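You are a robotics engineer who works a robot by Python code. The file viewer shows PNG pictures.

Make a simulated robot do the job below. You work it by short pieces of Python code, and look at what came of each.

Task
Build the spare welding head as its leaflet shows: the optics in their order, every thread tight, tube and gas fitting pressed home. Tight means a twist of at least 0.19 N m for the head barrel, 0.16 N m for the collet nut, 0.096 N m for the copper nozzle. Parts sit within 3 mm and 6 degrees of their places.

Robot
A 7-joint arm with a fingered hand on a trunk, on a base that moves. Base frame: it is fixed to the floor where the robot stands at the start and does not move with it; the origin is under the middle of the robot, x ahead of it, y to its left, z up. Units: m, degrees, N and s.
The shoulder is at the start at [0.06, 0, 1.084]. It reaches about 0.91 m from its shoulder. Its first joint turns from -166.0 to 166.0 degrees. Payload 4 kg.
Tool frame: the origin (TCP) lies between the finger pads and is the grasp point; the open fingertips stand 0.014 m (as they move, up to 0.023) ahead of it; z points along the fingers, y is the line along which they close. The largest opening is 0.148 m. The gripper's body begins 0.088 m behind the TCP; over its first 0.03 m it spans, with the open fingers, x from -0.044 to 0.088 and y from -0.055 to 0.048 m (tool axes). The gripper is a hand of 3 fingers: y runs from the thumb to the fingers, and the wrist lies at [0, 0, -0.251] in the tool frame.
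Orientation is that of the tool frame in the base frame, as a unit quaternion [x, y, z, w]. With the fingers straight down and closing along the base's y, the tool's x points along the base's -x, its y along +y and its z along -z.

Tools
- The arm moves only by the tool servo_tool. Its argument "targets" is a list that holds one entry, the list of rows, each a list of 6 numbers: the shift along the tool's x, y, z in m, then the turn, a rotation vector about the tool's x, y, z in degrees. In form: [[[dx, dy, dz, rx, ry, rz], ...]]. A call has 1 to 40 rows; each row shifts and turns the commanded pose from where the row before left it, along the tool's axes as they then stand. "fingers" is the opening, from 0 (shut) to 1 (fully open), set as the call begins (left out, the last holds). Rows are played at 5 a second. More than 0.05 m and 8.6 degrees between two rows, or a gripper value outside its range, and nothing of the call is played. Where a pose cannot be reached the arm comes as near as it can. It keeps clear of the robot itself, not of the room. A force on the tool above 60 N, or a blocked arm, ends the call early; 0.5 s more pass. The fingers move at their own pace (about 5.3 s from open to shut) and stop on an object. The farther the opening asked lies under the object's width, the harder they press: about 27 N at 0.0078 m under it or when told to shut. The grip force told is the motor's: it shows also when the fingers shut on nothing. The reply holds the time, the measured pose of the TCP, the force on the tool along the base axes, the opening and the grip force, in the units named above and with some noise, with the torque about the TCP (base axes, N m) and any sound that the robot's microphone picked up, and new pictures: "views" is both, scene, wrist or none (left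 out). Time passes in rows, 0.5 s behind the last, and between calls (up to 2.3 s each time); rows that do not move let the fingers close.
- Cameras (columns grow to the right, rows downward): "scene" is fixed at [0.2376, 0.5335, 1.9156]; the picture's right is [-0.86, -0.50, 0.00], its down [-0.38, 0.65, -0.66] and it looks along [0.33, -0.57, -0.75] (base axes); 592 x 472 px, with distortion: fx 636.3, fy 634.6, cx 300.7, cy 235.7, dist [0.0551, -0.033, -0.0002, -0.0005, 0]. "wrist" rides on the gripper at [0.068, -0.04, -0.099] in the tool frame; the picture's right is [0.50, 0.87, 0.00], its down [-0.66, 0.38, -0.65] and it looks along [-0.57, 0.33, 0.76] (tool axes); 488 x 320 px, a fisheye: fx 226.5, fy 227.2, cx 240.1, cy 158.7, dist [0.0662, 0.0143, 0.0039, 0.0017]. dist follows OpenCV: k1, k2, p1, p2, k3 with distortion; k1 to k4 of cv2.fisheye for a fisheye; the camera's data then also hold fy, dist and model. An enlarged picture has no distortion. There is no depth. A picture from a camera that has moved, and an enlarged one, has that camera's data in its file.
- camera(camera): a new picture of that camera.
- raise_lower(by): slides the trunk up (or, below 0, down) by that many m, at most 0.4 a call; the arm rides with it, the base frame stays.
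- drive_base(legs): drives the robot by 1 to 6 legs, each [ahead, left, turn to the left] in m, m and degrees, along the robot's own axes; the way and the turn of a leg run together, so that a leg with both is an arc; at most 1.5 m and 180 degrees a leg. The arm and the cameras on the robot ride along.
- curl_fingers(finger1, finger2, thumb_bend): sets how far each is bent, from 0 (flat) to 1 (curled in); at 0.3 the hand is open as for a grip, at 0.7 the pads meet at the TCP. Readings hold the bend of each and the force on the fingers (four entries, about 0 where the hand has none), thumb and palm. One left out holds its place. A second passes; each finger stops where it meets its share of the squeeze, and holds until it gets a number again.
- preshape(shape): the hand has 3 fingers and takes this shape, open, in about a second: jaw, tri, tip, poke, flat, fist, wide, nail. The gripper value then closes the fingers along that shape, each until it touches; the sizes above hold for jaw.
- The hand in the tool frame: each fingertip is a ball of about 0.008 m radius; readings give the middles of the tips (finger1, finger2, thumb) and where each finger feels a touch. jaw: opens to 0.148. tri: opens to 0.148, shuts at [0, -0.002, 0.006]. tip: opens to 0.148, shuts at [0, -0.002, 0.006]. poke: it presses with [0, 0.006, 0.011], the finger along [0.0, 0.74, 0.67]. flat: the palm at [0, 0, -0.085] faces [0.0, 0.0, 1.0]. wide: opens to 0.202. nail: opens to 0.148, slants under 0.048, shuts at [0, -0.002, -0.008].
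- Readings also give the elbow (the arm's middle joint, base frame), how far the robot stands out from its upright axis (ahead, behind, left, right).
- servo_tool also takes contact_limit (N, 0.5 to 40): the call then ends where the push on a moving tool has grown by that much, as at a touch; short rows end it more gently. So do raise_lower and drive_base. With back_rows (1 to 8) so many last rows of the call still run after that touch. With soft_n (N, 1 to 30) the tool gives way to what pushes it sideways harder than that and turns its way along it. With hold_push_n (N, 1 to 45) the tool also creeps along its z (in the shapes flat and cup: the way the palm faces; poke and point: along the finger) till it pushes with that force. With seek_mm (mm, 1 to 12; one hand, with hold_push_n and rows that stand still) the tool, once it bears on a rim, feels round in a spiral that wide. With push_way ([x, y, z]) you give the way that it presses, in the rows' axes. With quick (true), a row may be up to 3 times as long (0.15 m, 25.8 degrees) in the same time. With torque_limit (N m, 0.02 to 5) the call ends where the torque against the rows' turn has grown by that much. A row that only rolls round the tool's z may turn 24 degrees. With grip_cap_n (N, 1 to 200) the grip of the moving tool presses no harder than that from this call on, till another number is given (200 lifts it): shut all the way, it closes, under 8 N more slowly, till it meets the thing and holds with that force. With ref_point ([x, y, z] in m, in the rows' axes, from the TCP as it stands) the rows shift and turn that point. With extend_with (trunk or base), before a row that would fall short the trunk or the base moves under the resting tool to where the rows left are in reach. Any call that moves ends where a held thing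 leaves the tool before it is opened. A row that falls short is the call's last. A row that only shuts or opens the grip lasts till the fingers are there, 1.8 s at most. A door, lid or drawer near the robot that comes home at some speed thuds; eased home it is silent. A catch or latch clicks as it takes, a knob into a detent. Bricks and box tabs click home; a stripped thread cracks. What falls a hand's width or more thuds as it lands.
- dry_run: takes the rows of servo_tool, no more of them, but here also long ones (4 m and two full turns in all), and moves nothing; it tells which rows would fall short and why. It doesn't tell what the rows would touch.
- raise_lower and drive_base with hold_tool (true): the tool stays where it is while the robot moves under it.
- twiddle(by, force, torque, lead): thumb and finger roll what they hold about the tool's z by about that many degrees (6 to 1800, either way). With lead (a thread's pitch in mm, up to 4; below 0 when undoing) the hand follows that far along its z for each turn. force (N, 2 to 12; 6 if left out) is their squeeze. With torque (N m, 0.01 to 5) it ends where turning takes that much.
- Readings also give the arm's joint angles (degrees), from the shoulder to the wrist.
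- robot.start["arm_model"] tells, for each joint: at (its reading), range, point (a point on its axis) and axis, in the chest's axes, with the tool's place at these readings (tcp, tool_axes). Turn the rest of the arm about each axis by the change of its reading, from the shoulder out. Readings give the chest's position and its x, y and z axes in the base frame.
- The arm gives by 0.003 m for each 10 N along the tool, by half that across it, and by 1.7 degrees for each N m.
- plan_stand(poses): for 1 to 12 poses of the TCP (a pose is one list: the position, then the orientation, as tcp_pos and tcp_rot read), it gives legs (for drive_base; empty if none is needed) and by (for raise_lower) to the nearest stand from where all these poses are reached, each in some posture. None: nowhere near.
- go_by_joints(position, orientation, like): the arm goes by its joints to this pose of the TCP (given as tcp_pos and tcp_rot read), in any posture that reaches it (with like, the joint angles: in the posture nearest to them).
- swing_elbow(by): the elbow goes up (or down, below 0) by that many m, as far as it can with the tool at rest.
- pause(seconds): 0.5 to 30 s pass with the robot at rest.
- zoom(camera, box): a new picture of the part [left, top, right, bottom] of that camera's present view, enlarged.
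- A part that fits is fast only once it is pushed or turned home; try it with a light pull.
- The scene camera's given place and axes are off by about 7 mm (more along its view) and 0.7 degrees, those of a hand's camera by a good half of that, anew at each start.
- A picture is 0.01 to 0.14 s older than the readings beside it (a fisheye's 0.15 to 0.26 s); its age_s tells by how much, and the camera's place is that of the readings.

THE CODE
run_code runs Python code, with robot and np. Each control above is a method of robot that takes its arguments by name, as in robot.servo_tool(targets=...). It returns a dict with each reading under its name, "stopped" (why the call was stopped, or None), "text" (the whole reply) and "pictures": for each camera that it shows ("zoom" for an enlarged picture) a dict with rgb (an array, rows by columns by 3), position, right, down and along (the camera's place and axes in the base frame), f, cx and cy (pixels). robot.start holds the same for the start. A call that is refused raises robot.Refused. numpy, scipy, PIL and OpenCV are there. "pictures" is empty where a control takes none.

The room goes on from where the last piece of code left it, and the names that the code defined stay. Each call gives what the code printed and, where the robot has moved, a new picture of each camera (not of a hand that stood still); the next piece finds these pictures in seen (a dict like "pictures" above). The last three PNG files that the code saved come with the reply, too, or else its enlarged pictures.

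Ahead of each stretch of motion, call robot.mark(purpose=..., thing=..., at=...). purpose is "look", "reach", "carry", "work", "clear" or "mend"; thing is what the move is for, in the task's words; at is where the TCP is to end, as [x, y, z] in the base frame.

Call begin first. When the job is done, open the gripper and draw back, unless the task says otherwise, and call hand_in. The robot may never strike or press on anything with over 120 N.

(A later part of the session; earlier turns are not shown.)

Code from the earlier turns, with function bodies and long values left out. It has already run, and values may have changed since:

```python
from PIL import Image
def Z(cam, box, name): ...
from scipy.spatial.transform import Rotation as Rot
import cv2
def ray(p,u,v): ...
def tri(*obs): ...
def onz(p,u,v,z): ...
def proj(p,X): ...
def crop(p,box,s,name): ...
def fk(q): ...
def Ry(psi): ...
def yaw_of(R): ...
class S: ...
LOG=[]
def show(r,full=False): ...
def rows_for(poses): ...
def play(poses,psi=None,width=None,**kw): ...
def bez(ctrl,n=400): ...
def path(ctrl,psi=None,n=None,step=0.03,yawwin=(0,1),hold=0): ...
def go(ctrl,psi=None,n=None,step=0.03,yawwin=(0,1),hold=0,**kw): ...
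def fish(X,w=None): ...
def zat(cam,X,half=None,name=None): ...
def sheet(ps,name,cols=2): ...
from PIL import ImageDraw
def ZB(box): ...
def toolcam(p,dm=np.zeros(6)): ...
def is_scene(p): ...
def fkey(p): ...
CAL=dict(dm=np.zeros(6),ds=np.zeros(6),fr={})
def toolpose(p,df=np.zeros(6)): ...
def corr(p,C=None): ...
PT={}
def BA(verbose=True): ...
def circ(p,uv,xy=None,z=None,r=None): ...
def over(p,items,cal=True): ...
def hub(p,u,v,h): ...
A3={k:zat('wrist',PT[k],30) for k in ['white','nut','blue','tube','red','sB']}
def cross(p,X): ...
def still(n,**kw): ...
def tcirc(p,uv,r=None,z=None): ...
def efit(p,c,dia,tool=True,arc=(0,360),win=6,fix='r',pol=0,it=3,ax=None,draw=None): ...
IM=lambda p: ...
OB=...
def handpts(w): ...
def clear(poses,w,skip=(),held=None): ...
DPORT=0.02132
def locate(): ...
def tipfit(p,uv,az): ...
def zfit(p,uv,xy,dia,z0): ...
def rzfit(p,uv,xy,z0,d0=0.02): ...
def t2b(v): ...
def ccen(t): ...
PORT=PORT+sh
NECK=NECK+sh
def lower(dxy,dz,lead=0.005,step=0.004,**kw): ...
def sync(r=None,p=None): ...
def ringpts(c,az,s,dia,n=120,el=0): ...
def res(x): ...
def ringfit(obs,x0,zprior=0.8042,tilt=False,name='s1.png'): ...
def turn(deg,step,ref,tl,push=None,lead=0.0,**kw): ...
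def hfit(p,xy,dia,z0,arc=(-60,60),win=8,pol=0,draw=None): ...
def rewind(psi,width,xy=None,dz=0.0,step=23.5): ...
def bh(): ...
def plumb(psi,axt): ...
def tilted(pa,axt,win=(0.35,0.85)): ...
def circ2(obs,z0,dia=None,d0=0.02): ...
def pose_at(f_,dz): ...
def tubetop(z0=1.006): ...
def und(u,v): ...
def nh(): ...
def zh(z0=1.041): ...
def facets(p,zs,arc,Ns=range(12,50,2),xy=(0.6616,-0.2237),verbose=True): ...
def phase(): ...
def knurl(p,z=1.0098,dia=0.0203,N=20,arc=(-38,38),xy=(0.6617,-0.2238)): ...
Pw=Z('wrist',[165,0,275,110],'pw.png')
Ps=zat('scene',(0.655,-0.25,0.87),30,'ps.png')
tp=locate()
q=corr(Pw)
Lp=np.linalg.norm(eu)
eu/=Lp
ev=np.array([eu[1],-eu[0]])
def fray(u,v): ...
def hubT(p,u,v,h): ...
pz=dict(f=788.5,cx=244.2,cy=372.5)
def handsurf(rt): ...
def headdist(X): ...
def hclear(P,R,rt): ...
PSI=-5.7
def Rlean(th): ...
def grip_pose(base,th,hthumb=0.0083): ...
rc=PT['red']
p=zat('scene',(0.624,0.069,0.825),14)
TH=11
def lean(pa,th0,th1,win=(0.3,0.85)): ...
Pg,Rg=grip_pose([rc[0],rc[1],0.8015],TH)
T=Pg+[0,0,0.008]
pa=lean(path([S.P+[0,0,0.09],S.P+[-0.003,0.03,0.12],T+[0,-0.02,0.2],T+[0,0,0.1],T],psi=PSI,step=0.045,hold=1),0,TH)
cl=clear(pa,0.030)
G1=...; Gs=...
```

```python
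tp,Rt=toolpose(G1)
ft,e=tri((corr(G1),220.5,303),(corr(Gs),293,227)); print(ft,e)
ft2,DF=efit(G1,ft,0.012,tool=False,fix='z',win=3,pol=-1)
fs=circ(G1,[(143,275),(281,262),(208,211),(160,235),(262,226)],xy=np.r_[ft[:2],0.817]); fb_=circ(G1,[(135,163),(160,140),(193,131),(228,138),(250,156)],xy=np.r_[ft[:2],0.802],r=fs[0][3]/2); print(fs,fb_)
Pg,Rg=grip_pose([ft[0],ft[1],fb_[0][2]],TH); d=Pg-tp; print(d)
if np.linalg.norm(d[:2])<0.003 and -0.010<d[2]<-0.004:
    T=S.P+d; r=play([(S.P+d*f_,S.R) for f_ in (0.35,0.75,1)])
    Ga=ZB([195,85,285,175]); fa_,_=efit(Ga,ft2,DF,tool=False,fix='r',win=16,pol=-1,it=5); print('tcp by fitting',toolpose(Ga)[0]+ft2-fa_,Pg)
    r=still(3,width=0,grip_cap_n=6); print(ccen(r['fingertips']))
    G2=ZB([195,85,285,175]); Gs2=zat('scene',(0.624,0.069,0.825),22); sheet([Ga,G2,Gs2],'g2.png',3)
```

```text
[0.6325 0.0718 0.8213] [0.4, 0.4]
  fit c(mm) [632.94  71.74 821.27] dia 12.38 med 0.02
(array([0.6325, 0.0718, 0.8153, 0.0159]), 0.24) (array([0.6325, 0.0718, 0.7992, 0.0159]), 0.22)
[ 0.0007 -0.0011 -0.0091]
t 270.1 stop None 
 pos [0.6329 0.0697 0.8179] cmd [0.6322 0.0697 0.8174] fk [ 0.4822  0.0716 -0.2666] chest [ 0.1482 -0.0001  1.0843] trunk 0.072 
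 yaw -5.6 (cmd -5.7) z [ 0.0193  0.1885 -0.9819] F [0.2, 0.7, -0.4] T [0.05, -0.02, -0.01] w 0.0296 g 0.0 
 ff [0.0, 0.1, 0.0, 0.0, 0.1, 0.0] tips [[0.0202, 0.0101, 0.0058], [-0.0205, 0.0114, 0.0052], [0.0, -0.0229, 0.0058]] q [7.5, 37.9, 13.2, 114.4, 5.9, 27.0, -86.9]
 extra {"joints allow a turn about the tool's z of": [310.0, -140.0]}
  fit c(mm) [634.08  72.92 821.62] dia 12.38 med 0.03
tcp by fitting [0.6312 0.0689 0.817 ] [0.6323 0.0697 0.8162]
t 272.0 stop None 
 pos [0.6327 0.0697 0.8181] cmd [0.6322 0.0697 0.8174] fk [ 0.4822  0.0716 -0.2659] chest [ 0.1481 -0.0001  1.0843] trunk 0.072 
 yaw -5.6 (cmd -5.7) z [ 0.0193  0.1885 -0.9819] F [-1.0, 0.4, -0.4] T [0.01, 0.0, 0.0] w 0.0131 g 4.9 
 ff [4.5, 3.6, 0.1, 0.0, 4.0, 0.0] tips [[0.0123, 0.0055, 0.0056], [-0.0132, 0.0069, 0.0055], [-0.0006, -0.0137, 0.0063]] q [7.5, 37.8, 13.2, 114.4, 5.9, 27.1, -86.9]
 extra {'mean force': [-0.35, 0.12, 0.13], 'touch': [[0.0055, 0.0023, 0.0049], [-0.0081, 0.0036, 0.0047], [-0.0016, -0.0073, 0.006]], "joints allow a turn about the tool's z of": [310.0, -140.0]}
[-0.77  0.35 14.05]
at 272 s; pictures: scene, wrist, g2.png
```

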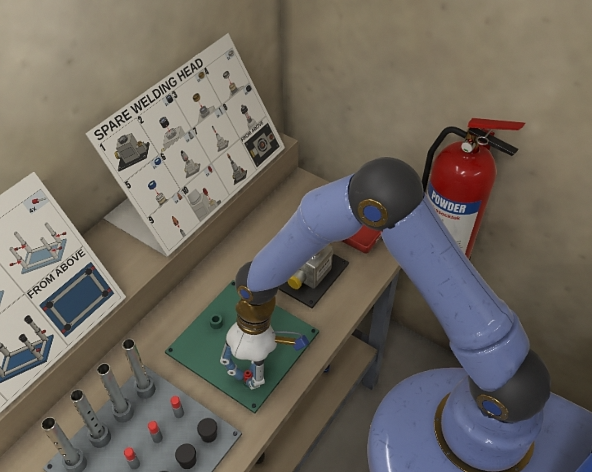

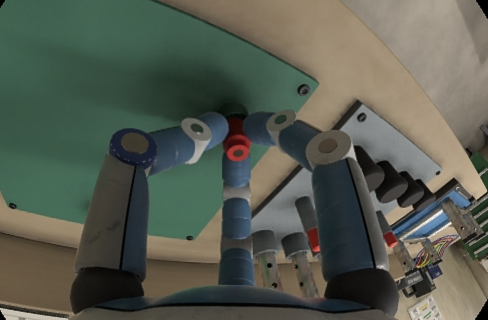

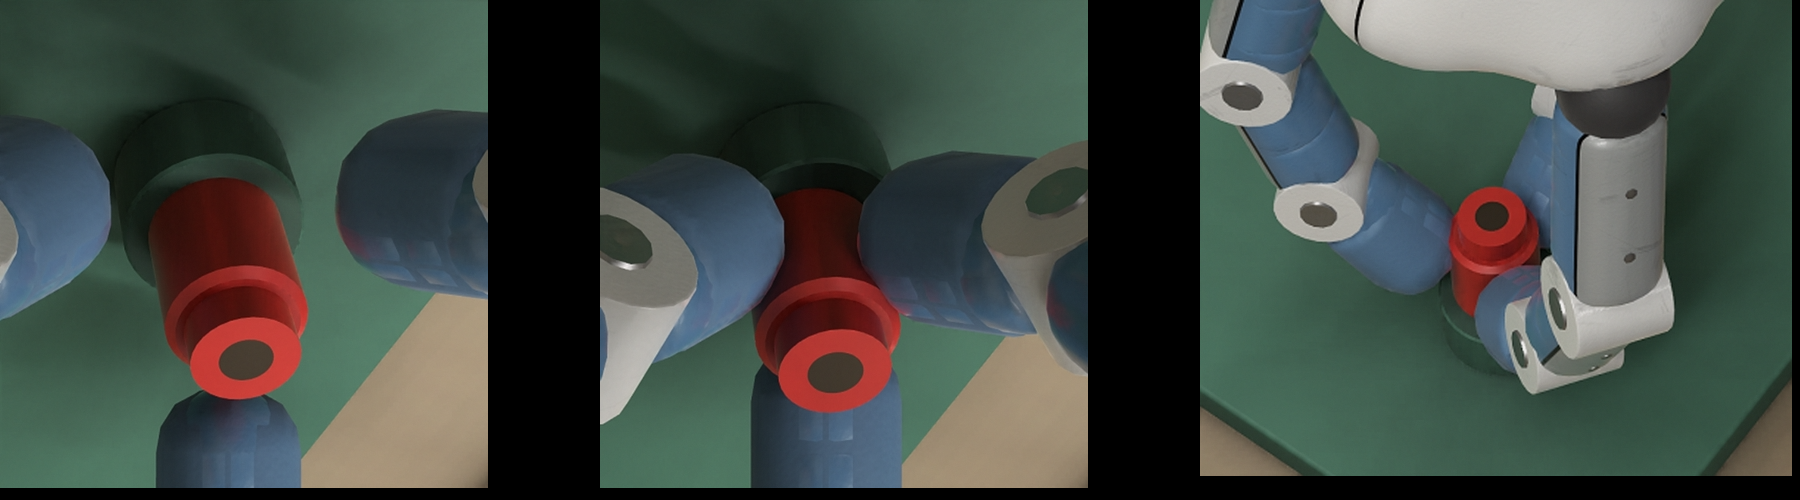

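```python
def hole_uv(p,uv,rad=60):
    g=p['rgb'].astype(float); m=((g[...,0]/(g[...,1]+1))<1.6)&(g[...,0]>g[...,2]*1.1)
    n,lab,st,cen=cv2.connectedComponentsWithStats(m.astype(np.uint8)); ok=[j for j in range(1,n) if st[j,4]>300 and st[j,4]<4000]; j=min(ok,key=lambda j:np.linalg.norm(cen[j]-uv)); return cen[j]
u0=hole_uv(G2,[236,372]); sync(); OB['red']=(rc[0],rc[1],[(0.012,0.802)])
robot.mark(purpose='carry',thing='gas fitting',at=[0.656,-0.283,0.853])
r=play([(S.P+[0,0,z_],S.R) for z_ in (0.003,0.009,0.016,0.022)])
G3=ZB([195,85,285,175]); u1=hole_uv(G3,u0); print(u0,u1)
Gs3=zat('scene',(0.624,0.069,0.835),22); sheet([G3,Gs3],'g2.png',2)
Pp,Rp=grip_pose(PORT,TH); T=Pp+[0,0,0.023]
pa=path([S.P+[-0.01,-0.01,0.06],[0.53,-0.10,0.91],[0.52,-0.34,0.91],T+[-0.025,-0.035,0.012],T],psi=PSI,step=0.035,hold=1); pa=[(p_,Rp) for p_,_ in pa]
cls=[min(min(v) for v in hclear(p_,R_,[0.0145]*3).values()) for p_,R_ in pa]; print(len(pa),cls)
print(robot.dry_run(targets=[rows_for(pa)])['text'])
```

```text
sync [0.6321 0.0696 0.8176] -5.66 [ 0.0188  0.1881 -0.982 ]
t 273.7 stop None 
 pos [0.6328 0.0703 0.8398] cmd [0.6321 0.0696 0.8396] fk [ 0.4838  0.0717 -0.2437] chest [ 0.1481 -0.0001  1.0843] trunk 0.072 
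 yaw -5.6 (cmd -5.7) z [ 0.0193  0.1885 -0.9819] F [0.3, -0.3, 0.5] T [0.01, 0.01, 0.04] w 0.013 g 5.9 
 ff [5.2, 4.7, 0.1, 0.1, 4.8, 0.0] tips [[0.0123, 0.0055, 0.0056], [-0.012, 0.0071, 0.0051], [-0.0006, -0.0137, 0.0063]] q [7.8, 34.8, 13.6, 114.3, 6.0, 30.0, -86.5]
 extra {'touch': [[0.0072, 0.0036, 0.0058], [-0.007, 0.0047, 0.0046], [-0.0008, -0.0074, 0.0059]], "joints allow a turn about the tool's z of": [310.0, -140.0]}
[235.0394 372.2112] [234.2838 370.4148]
21 [190.3, 187.1, 179.1, 166.0, 149.3, 130.4, 111.6, 95.3, 79.6, 61.2, 47.3, 33.2, 23.4, 25.2, 26.7, 29.4, 25.1, 16.6, 9.3, 6.5, 6.5]
every row is in reach
fingertips at the last pose, as now bent (base frame): [[0.645, -0.275, 0.869], [0.669, -0.276, 0.87], [0.655, -0.296, 0.865]]
at 274 s; pictures: scene, wrist, g2.png
```

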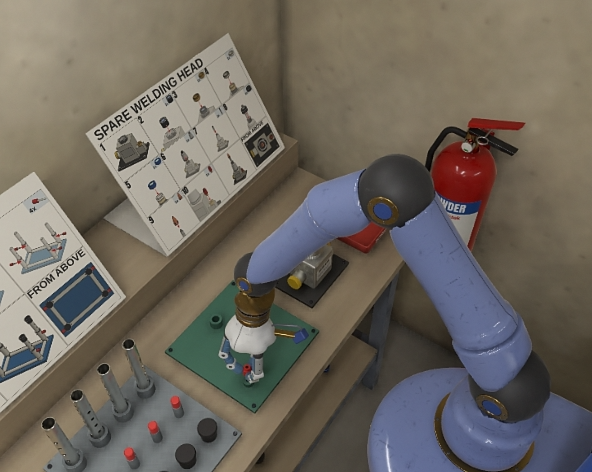

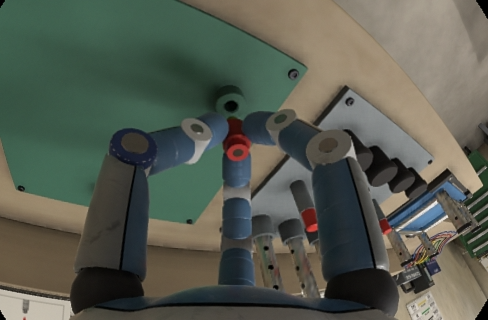

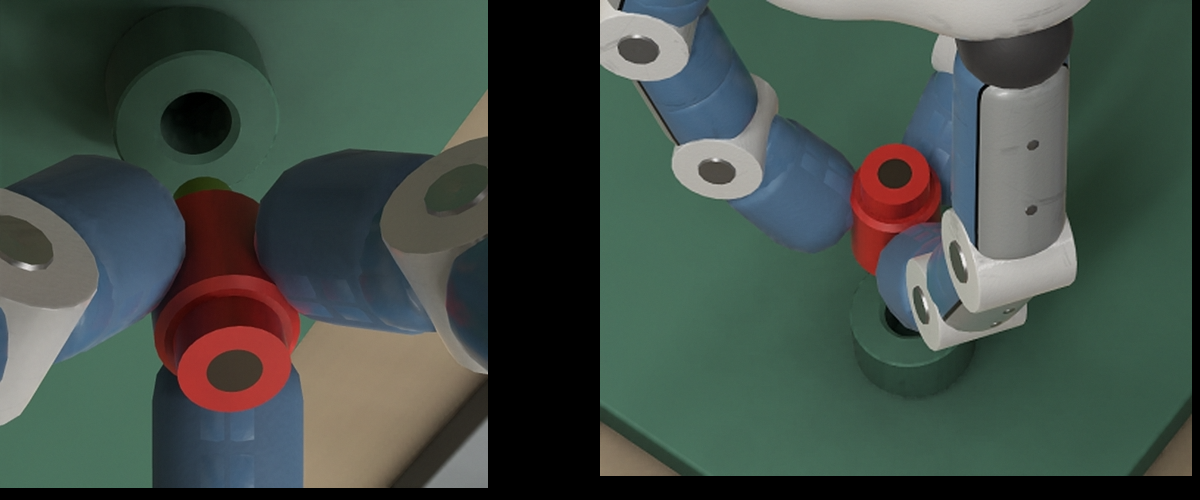

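```python
r=play(pa,psi=PSI)
G4=ZB([195,85,285,175]); u2=hole_uv(G4,u1); print(u1,u2); print(toolpose(G4)[0])
G5=ZB([208,88,258,138]); Gs4=zat('scene',(0.652,-0.28,0.875),30); sheet([G4,G5,Gs4],'g2.png',3)
```

```text
t 278.2 stop None 
 pos [ 0.6557 -0.2838  0.8749] cmd [ 0.6559 -0.2831  0.8759] fk [ 0.5086 -0.2812 -0.2083] chest [ 0.1481 -0.0002  1.084 ] trunk 0.072 
 yaw -5.6 (cmd -5.7) z [ 0.0193  0.1885 -0.9819] F [0.4, -0.2, -0.6] T [0.04, 0.0, 0.03] w 0.0124 g 6.2 
 ff [5.0, 5.0, 0.1, 0.0, 5.5, 0.0] tips [[0.0123, 0.0055, 0.0056], [-0.0119, 0.0076, 0.0059], [-0.0006, -0.0137, 0.0063]] q [41.3, 47.3, 7.7, 79.8, 4.3, 58.7, -122.9]
 extra {'touch': [[0.0071, 0.0028, 0.0054], [-0.0075, 0.003, 0.0056], [-0.0004, -0.0081, 0.0063]], "joints allow a turn about the tool's z of": [330.0, -90.0]}
[234.2838 370.4148] [233.6465 371.536 ]
[ 0.6558 -0.2827  0.8746]
at 278 s; pictures: scene, wrist, g2.png
```

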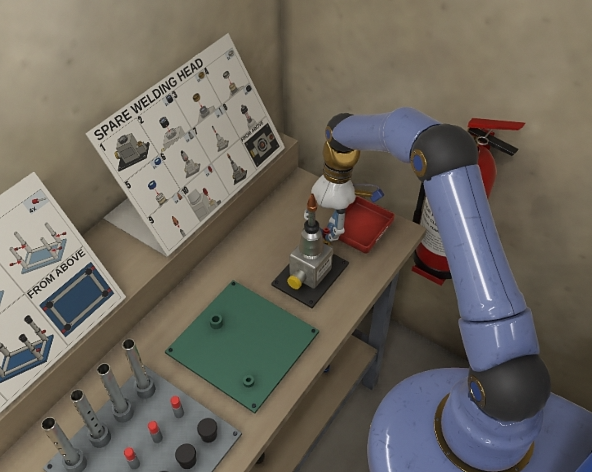

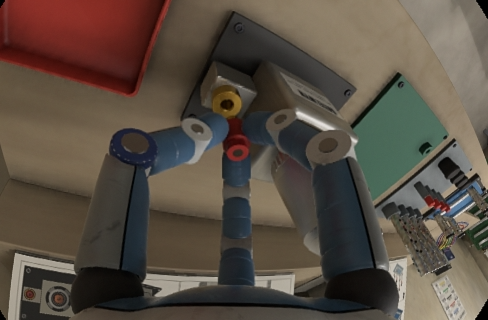

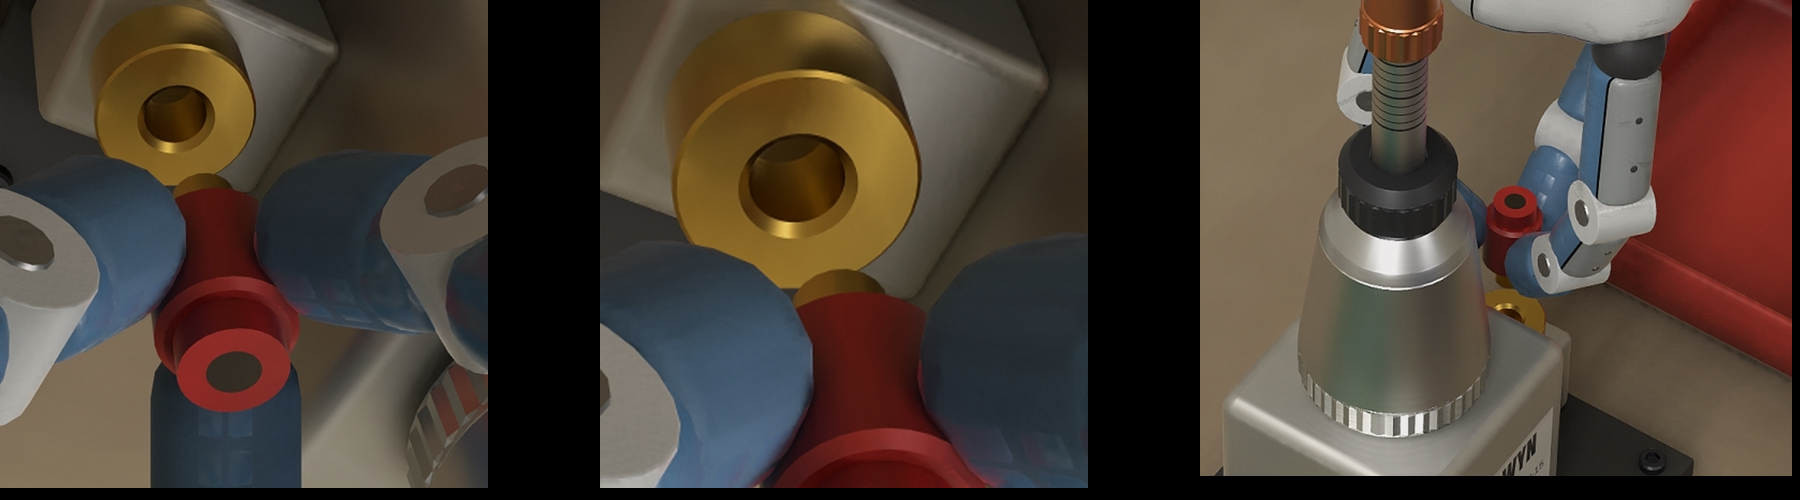

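```python
Image.fromarray(G4['rgb']).save('a.png');Image.fromarray(G5['rgb']).save('b.png');Image.fromarray(Gs4['rgb']).save('c.png')
```

```text
at 278 s; pictures: a.png, b.png, c.png
```

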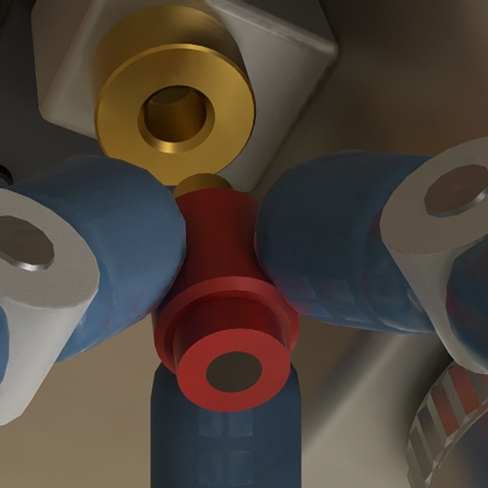

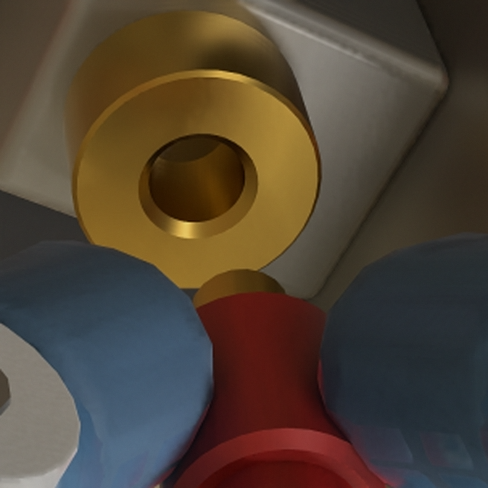

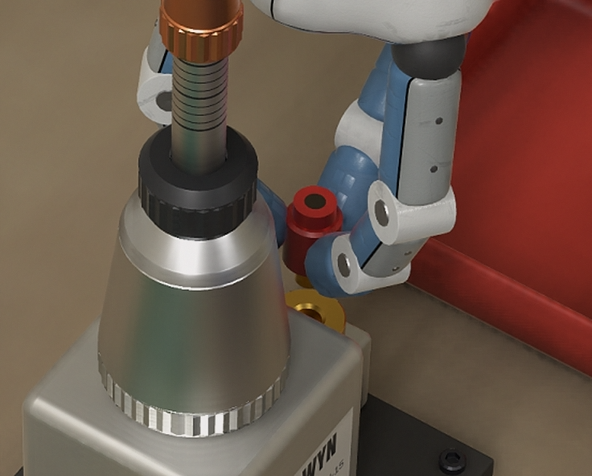

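```python
im=Image.fromarray(G4['rgb'])
cp,_=efit(G4,PORT,DPORT,tool=False,fix='r',win=10,arc=(-110,110),it=4,draw=im)
us=hole_uv(Gs4,(315,201)) if False else (315,201)
top,res=tri((corr(G4),*u2),(corr(Gs4),*us)); print('top',top,res)
cf,_=efit(G4,top,DF,tool=False,fix='r',win=8,it=4,draw=im)
print('port in G4',cp,'fitting top - port',(cf-cp)*1e3)
pp,res=tri((corr(G4),176,118),(corr(Gs4),308,318)); print('port tri',pp,res,(top-pp)*1e3)
# stem bottom
for z in [0.846,0.848,0.850,0.852]:
    print(z,circ(G5,[(195,300),(240,269),(284,290),(210,279),(268,275)],z=z))
q=corr(G4); print('cam',q['position'],'dir',(PORT-q['position'])/np.linalg.norm(PORT-q['position']))
dr=ImageDraw.Draw(im)
for z in np.arange(0,0.05,0.001):
    u,v=proj(q,cp+[0,0,z]); dr.ellipse([u-1,v-1,u+1,v+1],fill=(0,255,255))
im2=Image.fromarray(Gs4['rgb']); dr=ImageDraw.Draw(im2)
for z in np.arange(0,0.05,0.002):
    u,v=proj(corr(Gs4),PORT+[0,0,z]); dr.point((u,v),fill=(0,255,255))
an=np.linspace(0,6.283,60)
for u,v in proj(corr(Gs4),PORT+DPORT/2*np.stack([np.cos(an),np.sin(an),0*an],1)): dr.point((u,v),fill=(0,255,255))
im.resize((976,976),Image.LANCZOS).save('a.png'); im2.crop((230,160,400,370)).resize((850,1050),Image.LANCZOS).save('b.png')
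```

```text
fit c(mm) [ 655.67 -282.88  835.29] dia 21.32 med 0.02
top [ 0.6571 -0.2819  0.8815] [0.2, 0.2]
  fit c(mm) [ 657.4  -281.87  881.33] dia 12.38 med 0.10
port in G4 [ 0.6557 -0.2829  0.8353] fitting top - port [ 1.7351  1.0085 46.0376]
port tri [ 0.6574 -0.2814  0.8316] [0.3, 0.3] [-0.3196 -0.5201 49.8235]
0.846 (array([ 0.6599, -0.2787,  0.846 ,  0.008 ]), 0.05)
0.848 (array([ 0.6586, -0.2796,  0.848 ,  0.0078]), 0.04)
0.85 (array([ 0.6574, -0.2804,  0.85  ,  0.0077]), 0.04)
0.852 (array([ 0.6561, -0.2813,  0.852 ,  0.0076]), 0.04)
cam [ 0.5833 -0.3319  0.9693] dir [ 0.4547  0.3176 -0.8321]
at 278 s; pictures: a.png, b.png
```

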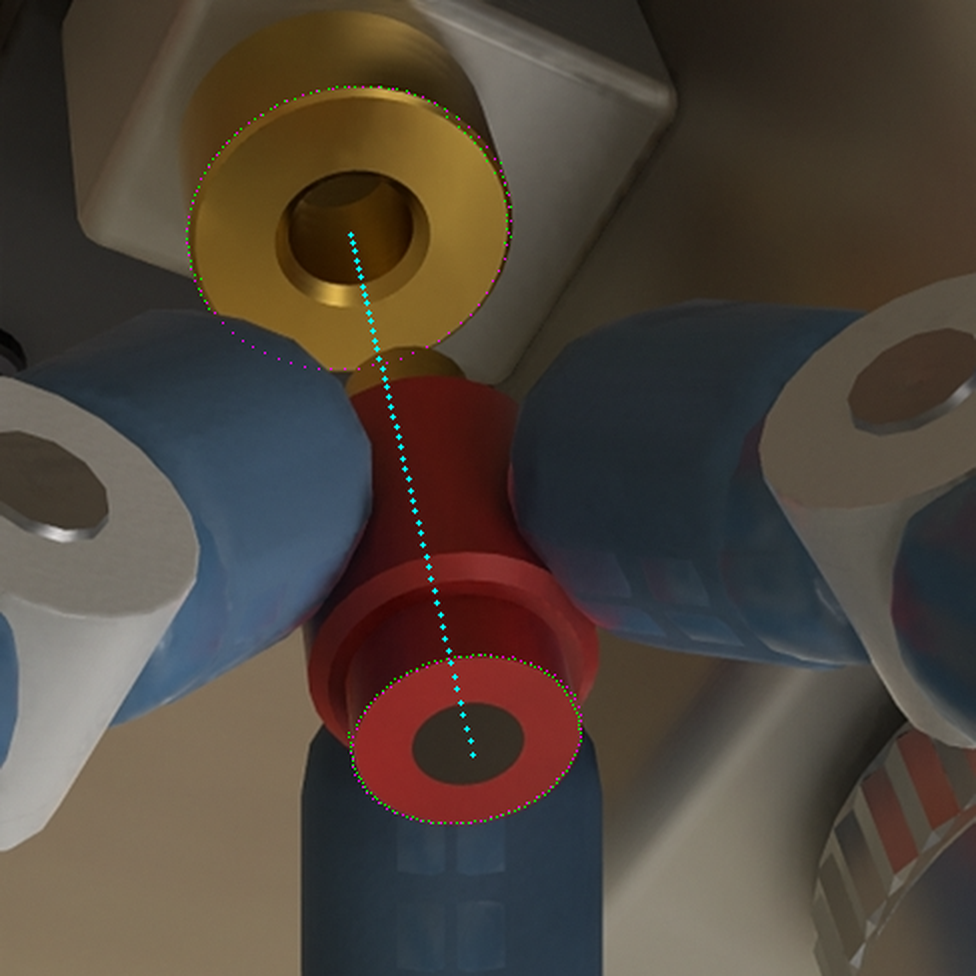

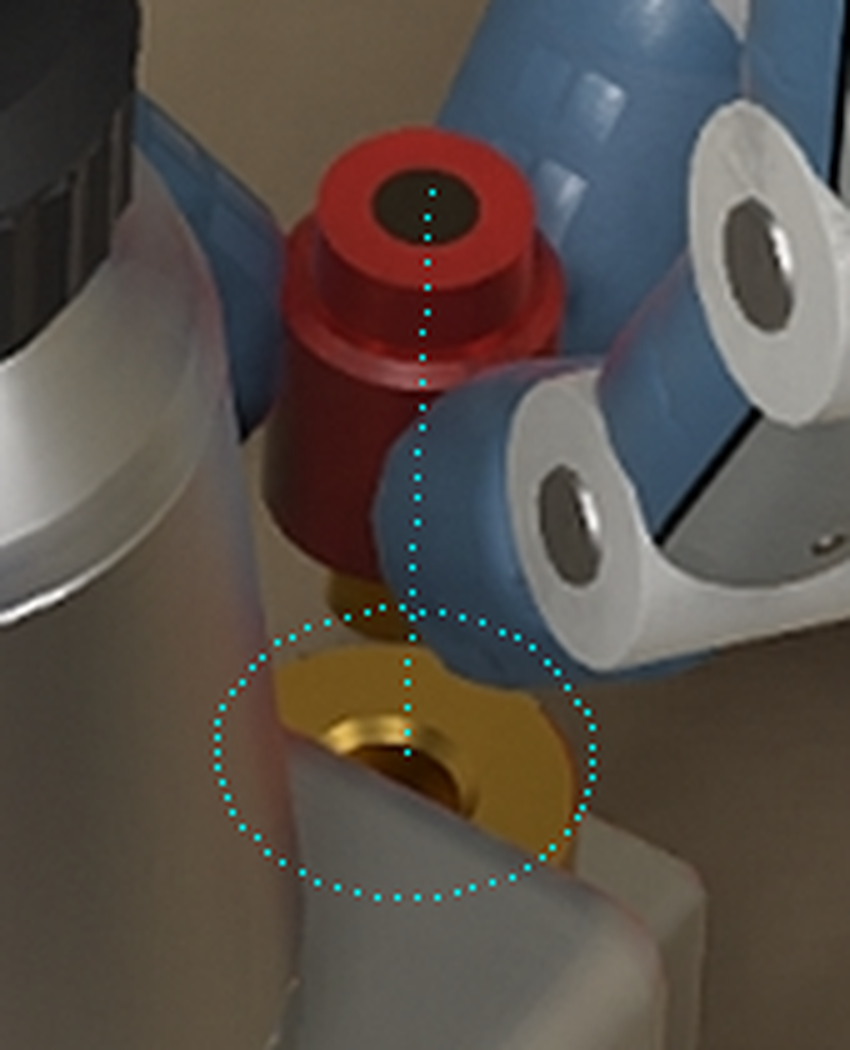

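```python
cv_=lambda L:[(230+(u+.5)/5-.5,160+(v+.5)/5-.5) for u,v in L]
hv_=lambda L:[((u+.5)/2-.5,(v+.5)/2-.5) for u,v in L]
po=circ2([(Gs4,cv_([(280,665),(330,651),(390,646),(440,650),(540,705),(565,740),(578,790),(574,830)])),(G4,hv_([(189,240),(215,155),(280,101),(360,87),(440,105),(497,165),(510,225),(490,295),(440,345),(205,300)]))],0.832,d0=0.022)
pi_=circ2([(Gs4,cv_([(325,738),(350,720),(390,714),(430,722),(462,750),(477,790),(470,817)])),(G4,hv_([(276,240),(295,194),(355,170),(410,187),(431,232),(410,283),(350,306),(295,288)]))],0.832,d0=0.01)
st=circ2([(Gs4,cv_([(330,605),(345,628),(370,638),(400,641)])),(G5,[(195,300),(240,269),(284,290),(210,279),(268,275)])],0.85,d0=0.008)
tp=circ2([(Gs4,cv_([(318,208),(345,155),(425,128),(505,152),(536,208),(505,266),(425,289),(345,262)])),(G4,hv_([(352,748),(385,685),(475,656),(555,680),(581,730),(550,793),(460,823),(380,800)]))],0.88,d0=0.012)
rb=circ2([(Gs4,cv_([(266,500),(290,545),(330,572),(375,583)])),(G5,[(197,308),(220,296),(250,292),(290,296),(325,311)])],0.86,dia=0.016)
print((st-pi_)*1e3,(rb-pi_)*1e3,(tp-pi_)*1e3)
for dz in [0,-0.002,-0.004]:
    print(dz,hclear(Pp+[0,0,dz],Rp,[0.0138]*3))
```

```text
c2 [ 657.77 -281.35  831.22   22.08] rms 0.15
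  c2 [ 657.66 -281.32  831.88   10.55] rms 0.16
  c2 [ 657.28 -280.49  850.02    7.59] rms 0.06
  c2 [ 657.1  -281.87  881.4    12.17] rms 0.25
  c2 [ 664.82 -275.88  846.92   20.  ] rms 0.80
[-0.3799  0.8309 18.1476] [ 7.1633  5.4419 15.0445] [-0.5579 -0.5506 49.5186]
0 {'link': (3.5, 17.1), 'hub': (-0.3, 17.6), 'palm': (74.6, 16.1)}
-0.002 {'link': (3.0, 17.1), 'hub': (-0.7, 17.6), 'palm': (72.6, 16.1)}
-0.004 {'link': (2.8, 17.1), 'hub': (-0.8, 17.6), 'palm': (70.7, 16.1)}
at 278 s; pictures: none, as the robot has not moved
```

```python
PORT2=np.array([0.6577,-0.2813,0.8318])
P0=S.P.copy(); d=np.array([0.0004,-0.0007,0])
robot.mark(purpose='carry',thing='gas fitting',at=[float(x) for x in P0+d+[0,0,-0.0275]])
r=play([(P0+d*min(1,k/2)+[0,0,-z],S.R) for k,z in zip([1,2,3,4,5],[0.004,0.008,0.012,0.0145,0.016])],contact_limit=4)
print(r['text'])
H4=ZB([195,85,285,175]); H5=ZB([205,90,265,150]); Hs=zat('scene',(0.657,-0.281,0.855),24)
sheet([H4,H5,Hs],'a.png',cols=3)
```

```text
t 279.7 stop None 
 pos [ 0.6561 -0.2838  0.8573] cmd [ 0.6563 -0.2838  0.8599] fk [ 0.5089 -0.2814 -0.2246] chest [ 0.148  -0.0002  1.084 ] trunk 0.072 
 yaw -5.6 (cmd -5.7) z [ 0.0193  0.1885 -0.9819] F [-1.2, 0.2, -0.7] T [-0.01, 0.0, -0.03] w 0.0117 g 5.5 
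 ff [4.9, 5.1, 0.1, 0.0, 5.6, 0.0] tips [[0.0123, 0.0055, 0.0056], [-0.0119, 0.0076, 0.0059], [-0.0006, -0.0137, 0.0063]] q [41.3, 48.9, 7.7, 80.0, 4.2, 56.9, -123.1]
 extra {'touch': [[0.0072, 0.0031, 0.0055], [-0.0083, 0.0029, 0.006], [-0.0015, -0.009, 0.006]], "joints allow a turn about the tool's z of": [330.0, -80.0]}
t: 279.7
tcp_pos: [0.6561, -0.2838, 0.8573]
tcp_rot: [0.049, 0.994, 0.095, 0.005]
contact_force: [-1.2, 0.2, -0.7]
wrist_torque: [-0.01, 0.0, -0.03]
gripper_width: 0.0117
grip_force: 5.5
shape: tip
bend: [0.67, 0.67, 0.66]
finger forces: [4.9, 5.1, 0.1, 0.0, 5.6, 0.0]
fingertips: [[0.0123, 0.0055, 0.0056], [-0.0119, 0.0076, 0.0059], [-0.0006, -0.0137, 0.0063]]
touch: [[0.0072, 0.0031, 0.0055], [-0.0083, 0.0029, 0.006], [-0.0015, -0.009, 0.006]]
joint angles: [41.3, 48.9, 7.7, 80.0, 4.2, 56.9, -123.1]
elbow: [0.4203, -0.1819, 1.2784]
joints allow a turn about the tool's z of: [330.0, -80.0]
trunk travel left (down, up): [-0.518, 0.072]
robot x, y, heading: [0.1482, 0.0005, -0.3]
stands out: [0.564, 0.286, 0.321, 0.387]
chest position: [0.148, -0.0002, 1.084]
chest axes: [[1.0, -0.0041, -0.0001], [0.0041, 1.0, 0.0], [0.0001, 0.0, 1.0]]
at 280 s; pictures: scene, wrist, a.png
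```

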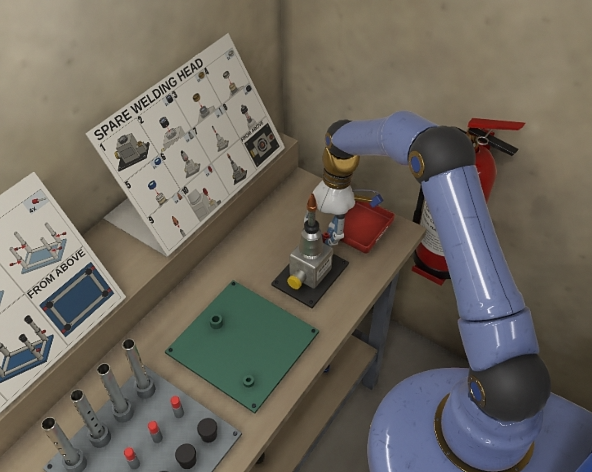

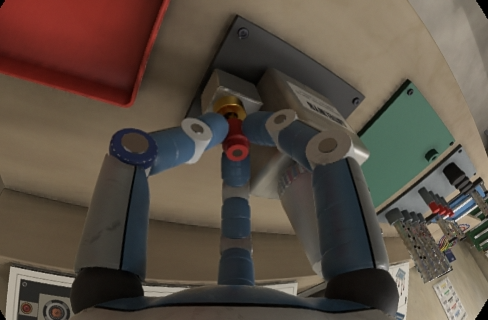

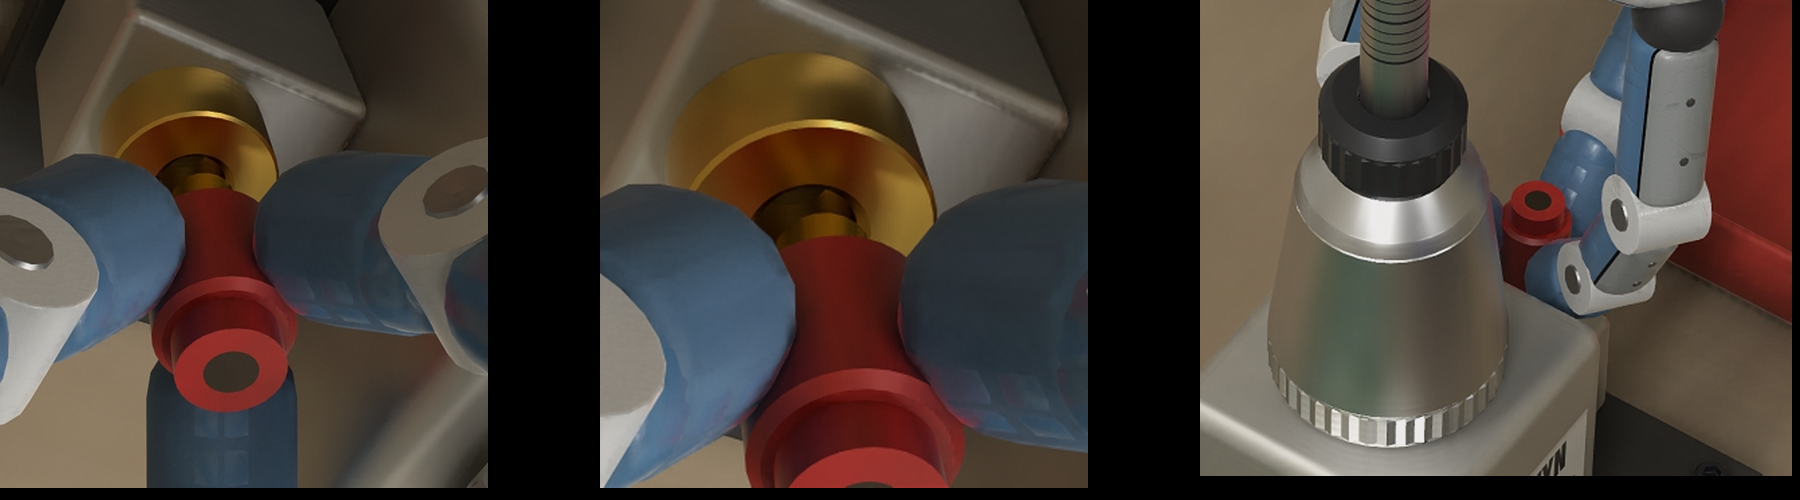

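```python
im=Image.fromarray(H5['rgb'])
cp,_=efit(H5,PORT2,0.022,tool=False,fix='r',win=10,arc=(-60,90),it=4,draw=im)
im.crop((100,100,360,300)).resize((1040,800),Image.LANCZOS).save('a.png')
top,res=tri((corr(H4),231,371.5),(corr(Hs),338,201)); print(top,res)
```

```text
fit c(mm) [ 654.07 -284.56  839.67] dia 22.00 med 0.07
[ 0.6575 -0.2825  0.8648] [0.7, 0.7]
at 280 s; pictures: a.png
```

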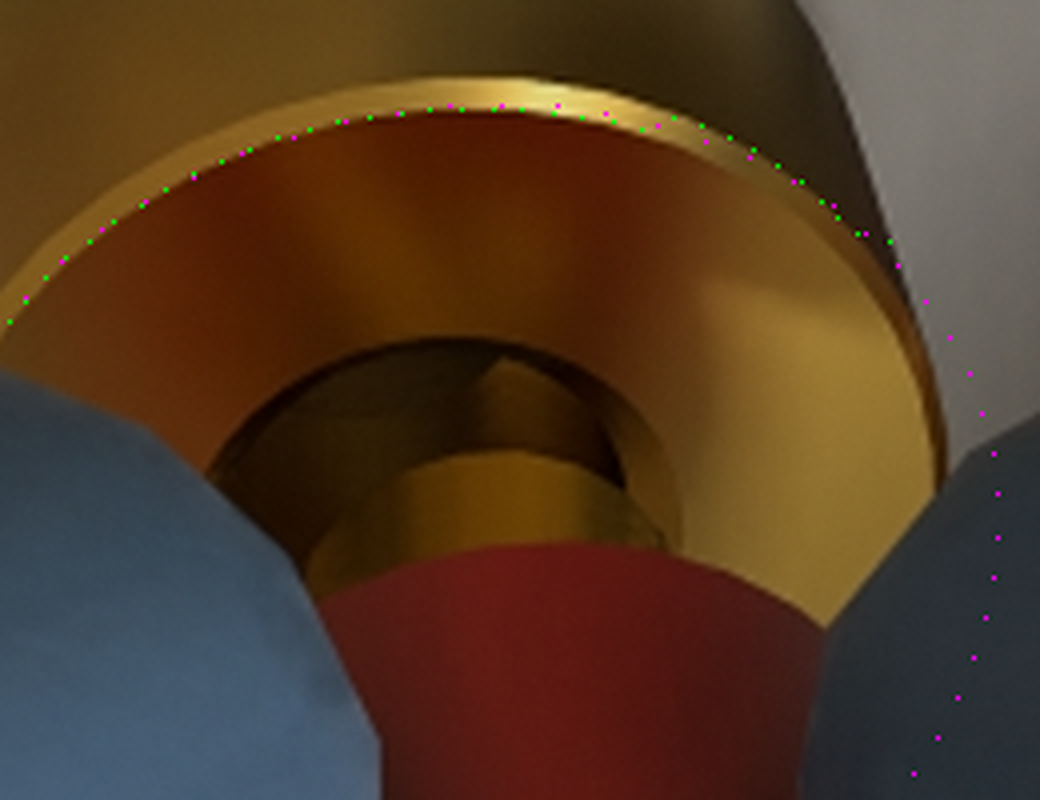

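```python
c4=lambda L:[(100+(u+.5)/4-.5,100+(v+.5)/4-.5) for u,v in L]
a,_=circ(H5,c4([(210,470),(270,402),(350,358),(450,338),(550,355),(630,408),(675,480),(684,540)]),z=0.8318,r=0.01055/2); print(a,_)
for z in [0.8325,0.8335,0.8345]:
    b,e=circ(H5,c4([(305,570),(350,510),(420,465),(500,451),(580,465),(640,505),(672,550)]),z=z,r=0.0038); print(z,(b-a)[:3]*1e3,e)
```

```text
[ 0.6582 -0.282   0.8318  0.0106] 0.02
0.8325 [0.3186 1.257  0.7   ] 0.11
0.8335 [-0.2657  0.8414  1.7   ] 0.1
0.8345 [-0.8499  0.4257  2.7   ] 0.09
at 280 s; pictures: none, as the robot has not moved
```

```python
P0=S.P.copy(); d=np.array([0.0002,-0.0007,0])
r=play([(P0+d+[0,0,-z],S.R) for z in [0.001,0.0022,0.0034,0.0046,0.0058,0.007,0.0082]],contact_limit=4)
print(r['text'])
H4=ZB([195,85,285,175]); H5=ZB([205,90,265,150]); Hs=zat('scene',(0.657,-0.281,0.855),24)
sheet([H4,H5,Hs],'a.png',cols=3)
```

```text
t 281.4 stop None 
 pos [ 0.6559 -0.2845  0.8488] cmd [ 0.6565 -0.2845  0.8517] fk [ 0.5089 -0.2823 -0.2332] chest [ 0.1481 -0.0001  1.084 ] trunk 0.072 
 yaw -5.6 (cmd -5.7) z [ 0.0193  0.1885 -0.9819] F [-0.3, 1.8, -0.9] T [0.05, 0.02, 0.0] w 0.0117 g 6.2 
 ff [5.2, 5.3, 0.0, 0.0, 5.4, 0.1] tips [[0.012, 0.0061, 0.0069], [-0.0119, 0.0076, 0.0059], [-0.0006, -0.0137, 0.0063]] q [41.4, 49.9, 7.7, 79.8, 4.2, 56.2, -123.2]
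 extra {'touch': [[0.007, 0.0028, 0.0055], [-0.0068, 0.0039, 0.0045], [-0.0014, -0.0081, 0.0061]], "joints allow a turn about the tool's z of": [330.0, -80.0]}
t: 281.4
tcp_pos: [0.6559, -0.2845, 0.8488]
tcp_rot: [0.049, 0.994, 0.095, 0.005]
contact_force: [-0.3, 1.8, -0.9]
wrist_torque: [0.05, 0.02, 0.0]
gripper_width: 0.0117
grip_force: 6.2
shape: tip
bend: [0.67, 0.67, 0.66]
finger forces: [5.2, 5.3, 0.0, 0.0, 5.4, 0.1]
fingertips: [[0.012, 0.0061, 0.0069], [-0.0119, 0.0076, 0.0059], [-0.0006, -0.0137, 0.0063]]
touch: [[0.007, 0.0028, 0.0055], [-0.0068, 0.0039, 0.0045], [-0.0014, -0.0081, 0.0061]]
joint angles: [41.4, 49.9, 7.7, 79.8, 4.2, 56.2, -123.2]
elbow: [0.4201, -0.1832, 1.2722]
joints allow a turn about the tool's z of: [330.0, -80.0]
trunk travel left (down, up): [-0.518, 0.072]
robot x, y, heading: [0.1482, 0.0005, -0.3]
stands out: [0.564, 0.286, 0.322, 0.388]
chest position: [0.1481, -0.0001, 1.084]
chest axes: [[1.0, -0.004, -0.0001], [0.004, 1.0, 0.0], [0.0001, 0.0, 1.0]]
at 281 s; pictures: scene, wrist, a.png
```

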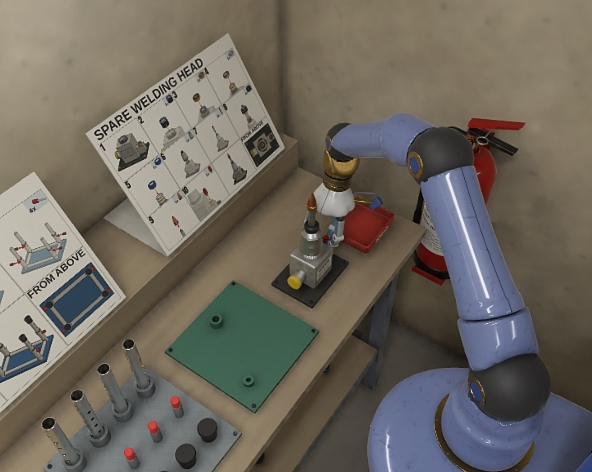

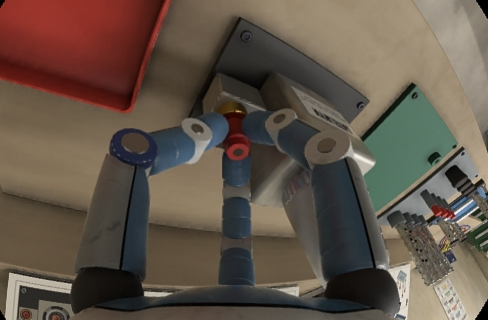

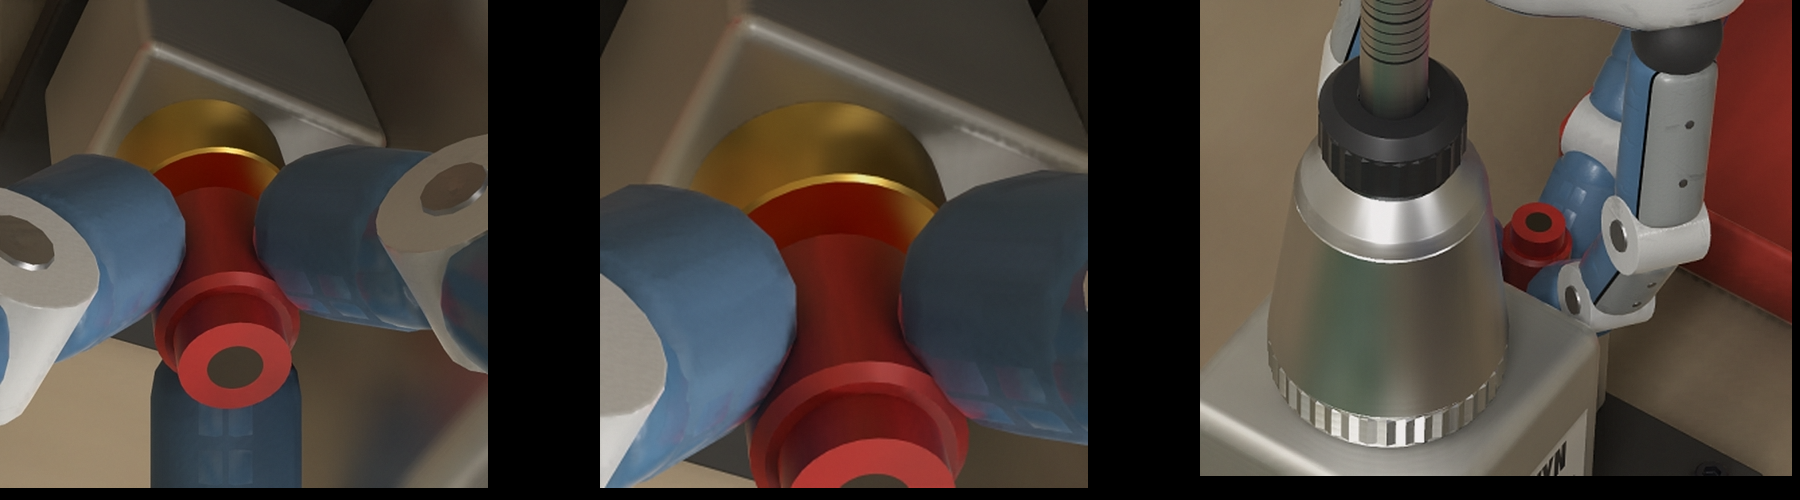

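```python
print('top before',tri((corr(H4),235,367),(corr(Hs),338.5,222)))
robot.mark(purpose='work',thing='gas fitting',at=[float(x) for x in S.P+[0,0.0004,-0.004]])
pw=[float(x) for x in S.R.T@np.array([0,0,-1.])]
r=play([(S.P+[0,0.0004,0],S.R)]*9,grip_cap_n=14,hold_push_n=12,push_way=pw)
print(r['text'])
H4=ZB([195,85,285,175]); H5=ZB([205,90,265,150]); Hs=zat('scene',(0.657,-0.281,0.855),24)
sheet([H4,H5,Hs],'a.png',cols=3)
```

```text
top before (array([ 0.6568, -0.2827,  0.857 ]), [0.0, 0.0])
t 283.6 stop None 
 pos [ 0.6575 -0.2838  0.8451] cmd [ 0.6565 -0.2841  0.8517] fk [ 0.51   -0.2811 -0.2385] chest [0.149  0.0003 1.0818] trunk 0.072 
 yaw -5.6 (cmd -5.7) z [ 0.0212  0.1884 -0.9819] F [-1.3, 1.1, 12.9] T [0.02, 0.0, 0.02] w 0.0131 g 14.1 
 ff [14.8, 15.0, 0.0, 0.0, 14.2, 0.1] tips [[0.0106, 0.0061, 0.0056], [-0.0112, 0.0076, 0.005], [0.0, -0.0124, 0.005]] q [41.3, 50.4, 7.8, 79.9, 4.1, 55.5, -123.2]
 extra {'mean force': [-0.88, 1.51, 10.74], 'touch': [[0.0066, 0.004, 0.0052], [-0.0069, 0.0036, 0.0054], [-0.0012, -0.0076, 0.0048]], "joints allow a turn about the tool's z of": [330.0, -80.0], 'heard': 'snap'}
t: 283.6
tcp_pos: [0.6575, -0.2838, 0.8451]
tcp_rot: [0.049, 0.994, 0.095, 0.006]
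contact_force: [-1.3, 1.1, 12.9]
mean force: [-0.88, 1.51, 10.74]
wrist_torque: [0.02, 0.0, 0.02]
gripper_width: 0.0131
grip_force: 14.1
shape: tip
bend: [0.68, 0.67, 0.66]
finger forces: [14.8, 15.0, 0.0, 0.0, 14.2, 0.1]
fingertips: [[0.0106, 0.0061, 0.0056], [-0.0112, 0.0076, 0.005], [0.0, -0.0124, 0.005]]
touch: [[0.0066, 0.004, 0.0052], [-0.0069, 0.0036, 0.0054], [-0.0012, -0.0076, 0.0048]]
joint angles: [41.3, 50.4, 7.8, 79.9, 4.1, 55.5, -123.2]
elbow: [0.4217, -0.1841, 1.2707]
joints allow a turn about the tool's z of: [330.0, -80.0]
trunk travel left (down, up): [-0.518, 0.072]
robot x, y, heading: [0.1482, 0.0005, -0.3]
stands out: [0.564, 0.286, 0.322, 0.387]
chest position: [0.149, 0.0003, 1.0818]
chest axes: [[1.0, -0.0041, 0.0007], [0.0041, 1.0, -0.0005], [-0.0007, 0.0005, 1.0]]
heard: snap
at 284 s; pictures: scene, wrist, a.png
```

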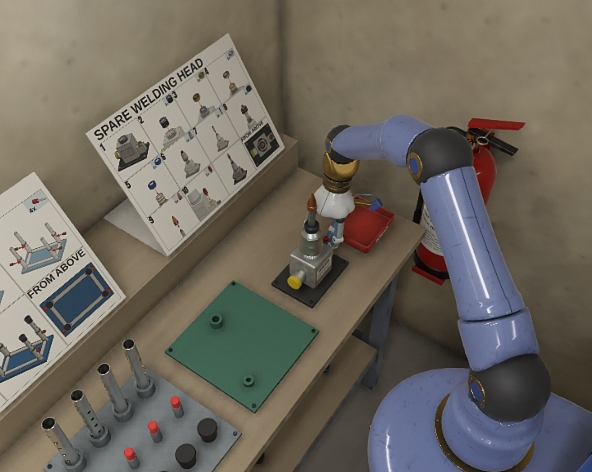

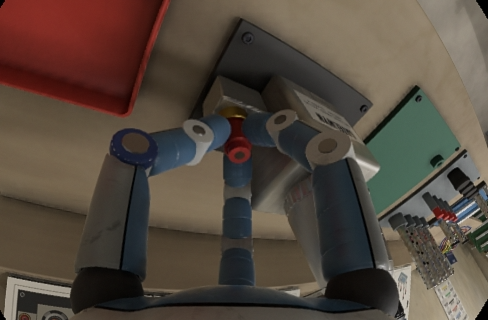

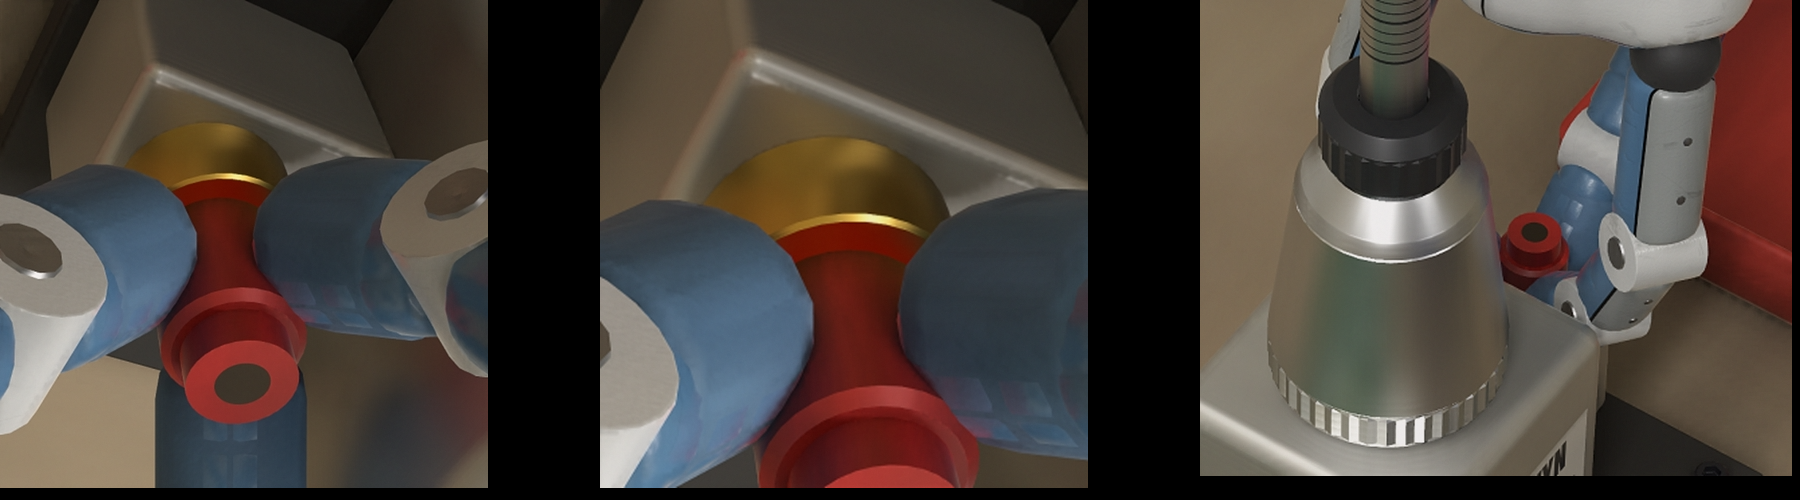

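```python
print('top after',tri((corr(H4),242.5,383.5),(corr(Hs),334.5,232)))
idx=[i for i,(p,psi,r) in enumerate(LOG) if r.get('heard')]
print([(i,LOG[i][2].get('heard')) for i in idx])
i=[i for i in idx if 'snap' in LOG[i][2]['heard']][0]
for p,psi,r in LOG[i-1:i+5]:
    print(r['t'],p,r['tcp_pos'],r['contact_force'],r.get('mean force'),r['stopped'],r['grip_force'])
```

```text
top after (array([ 0.6585, -0.2833,  0.8529]), [0.8, 0.8])
[(59, 'snap'), (122, 'snap')]
130.3 [ 0.6618 -0.2283  1.0241] [0.6627, -0.2286, 1.0248] [-0.4, -0.5, -0.3] None None 10.9
133.1 [ 0.6636 -0.2269  0.9721] [0.6629, -0.2274, 0.9876] [-2.0, 0.4, 1.9] None stopped in row 12: the force on the tool changed by as much as was asked; the commanded pose now lies on the row's line, as far along as the tool got 15.0
134.0 [ 0.6629 -0.2277  0.982 ] [0.6635, -0.2288, 0.986] [-2.5, -1.3, 12.8] None None 15.1
135.0 [ 0.6636 -0.2281  0.9938] [0.6629, -0.2281, 0.9873] [0.1, 0.2, -1.4] None None 15.2
136.0 [ 0.663  -0.2278  0.9888] [0.6632, -0.2283, 0.9875] [-0.3, -0.6, -5.5] [-0.51, -0.21, -5.15] None 15.3
138.3 [ 0.663  -0.2278  0.9888] [0.6633, -0.2284, 0.9871] [-0.3, 0.3, 0.5] [-0.14, -0.14, 0.32] None 0.0
at 284 s; pictures: none, as the robot has not moved
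```

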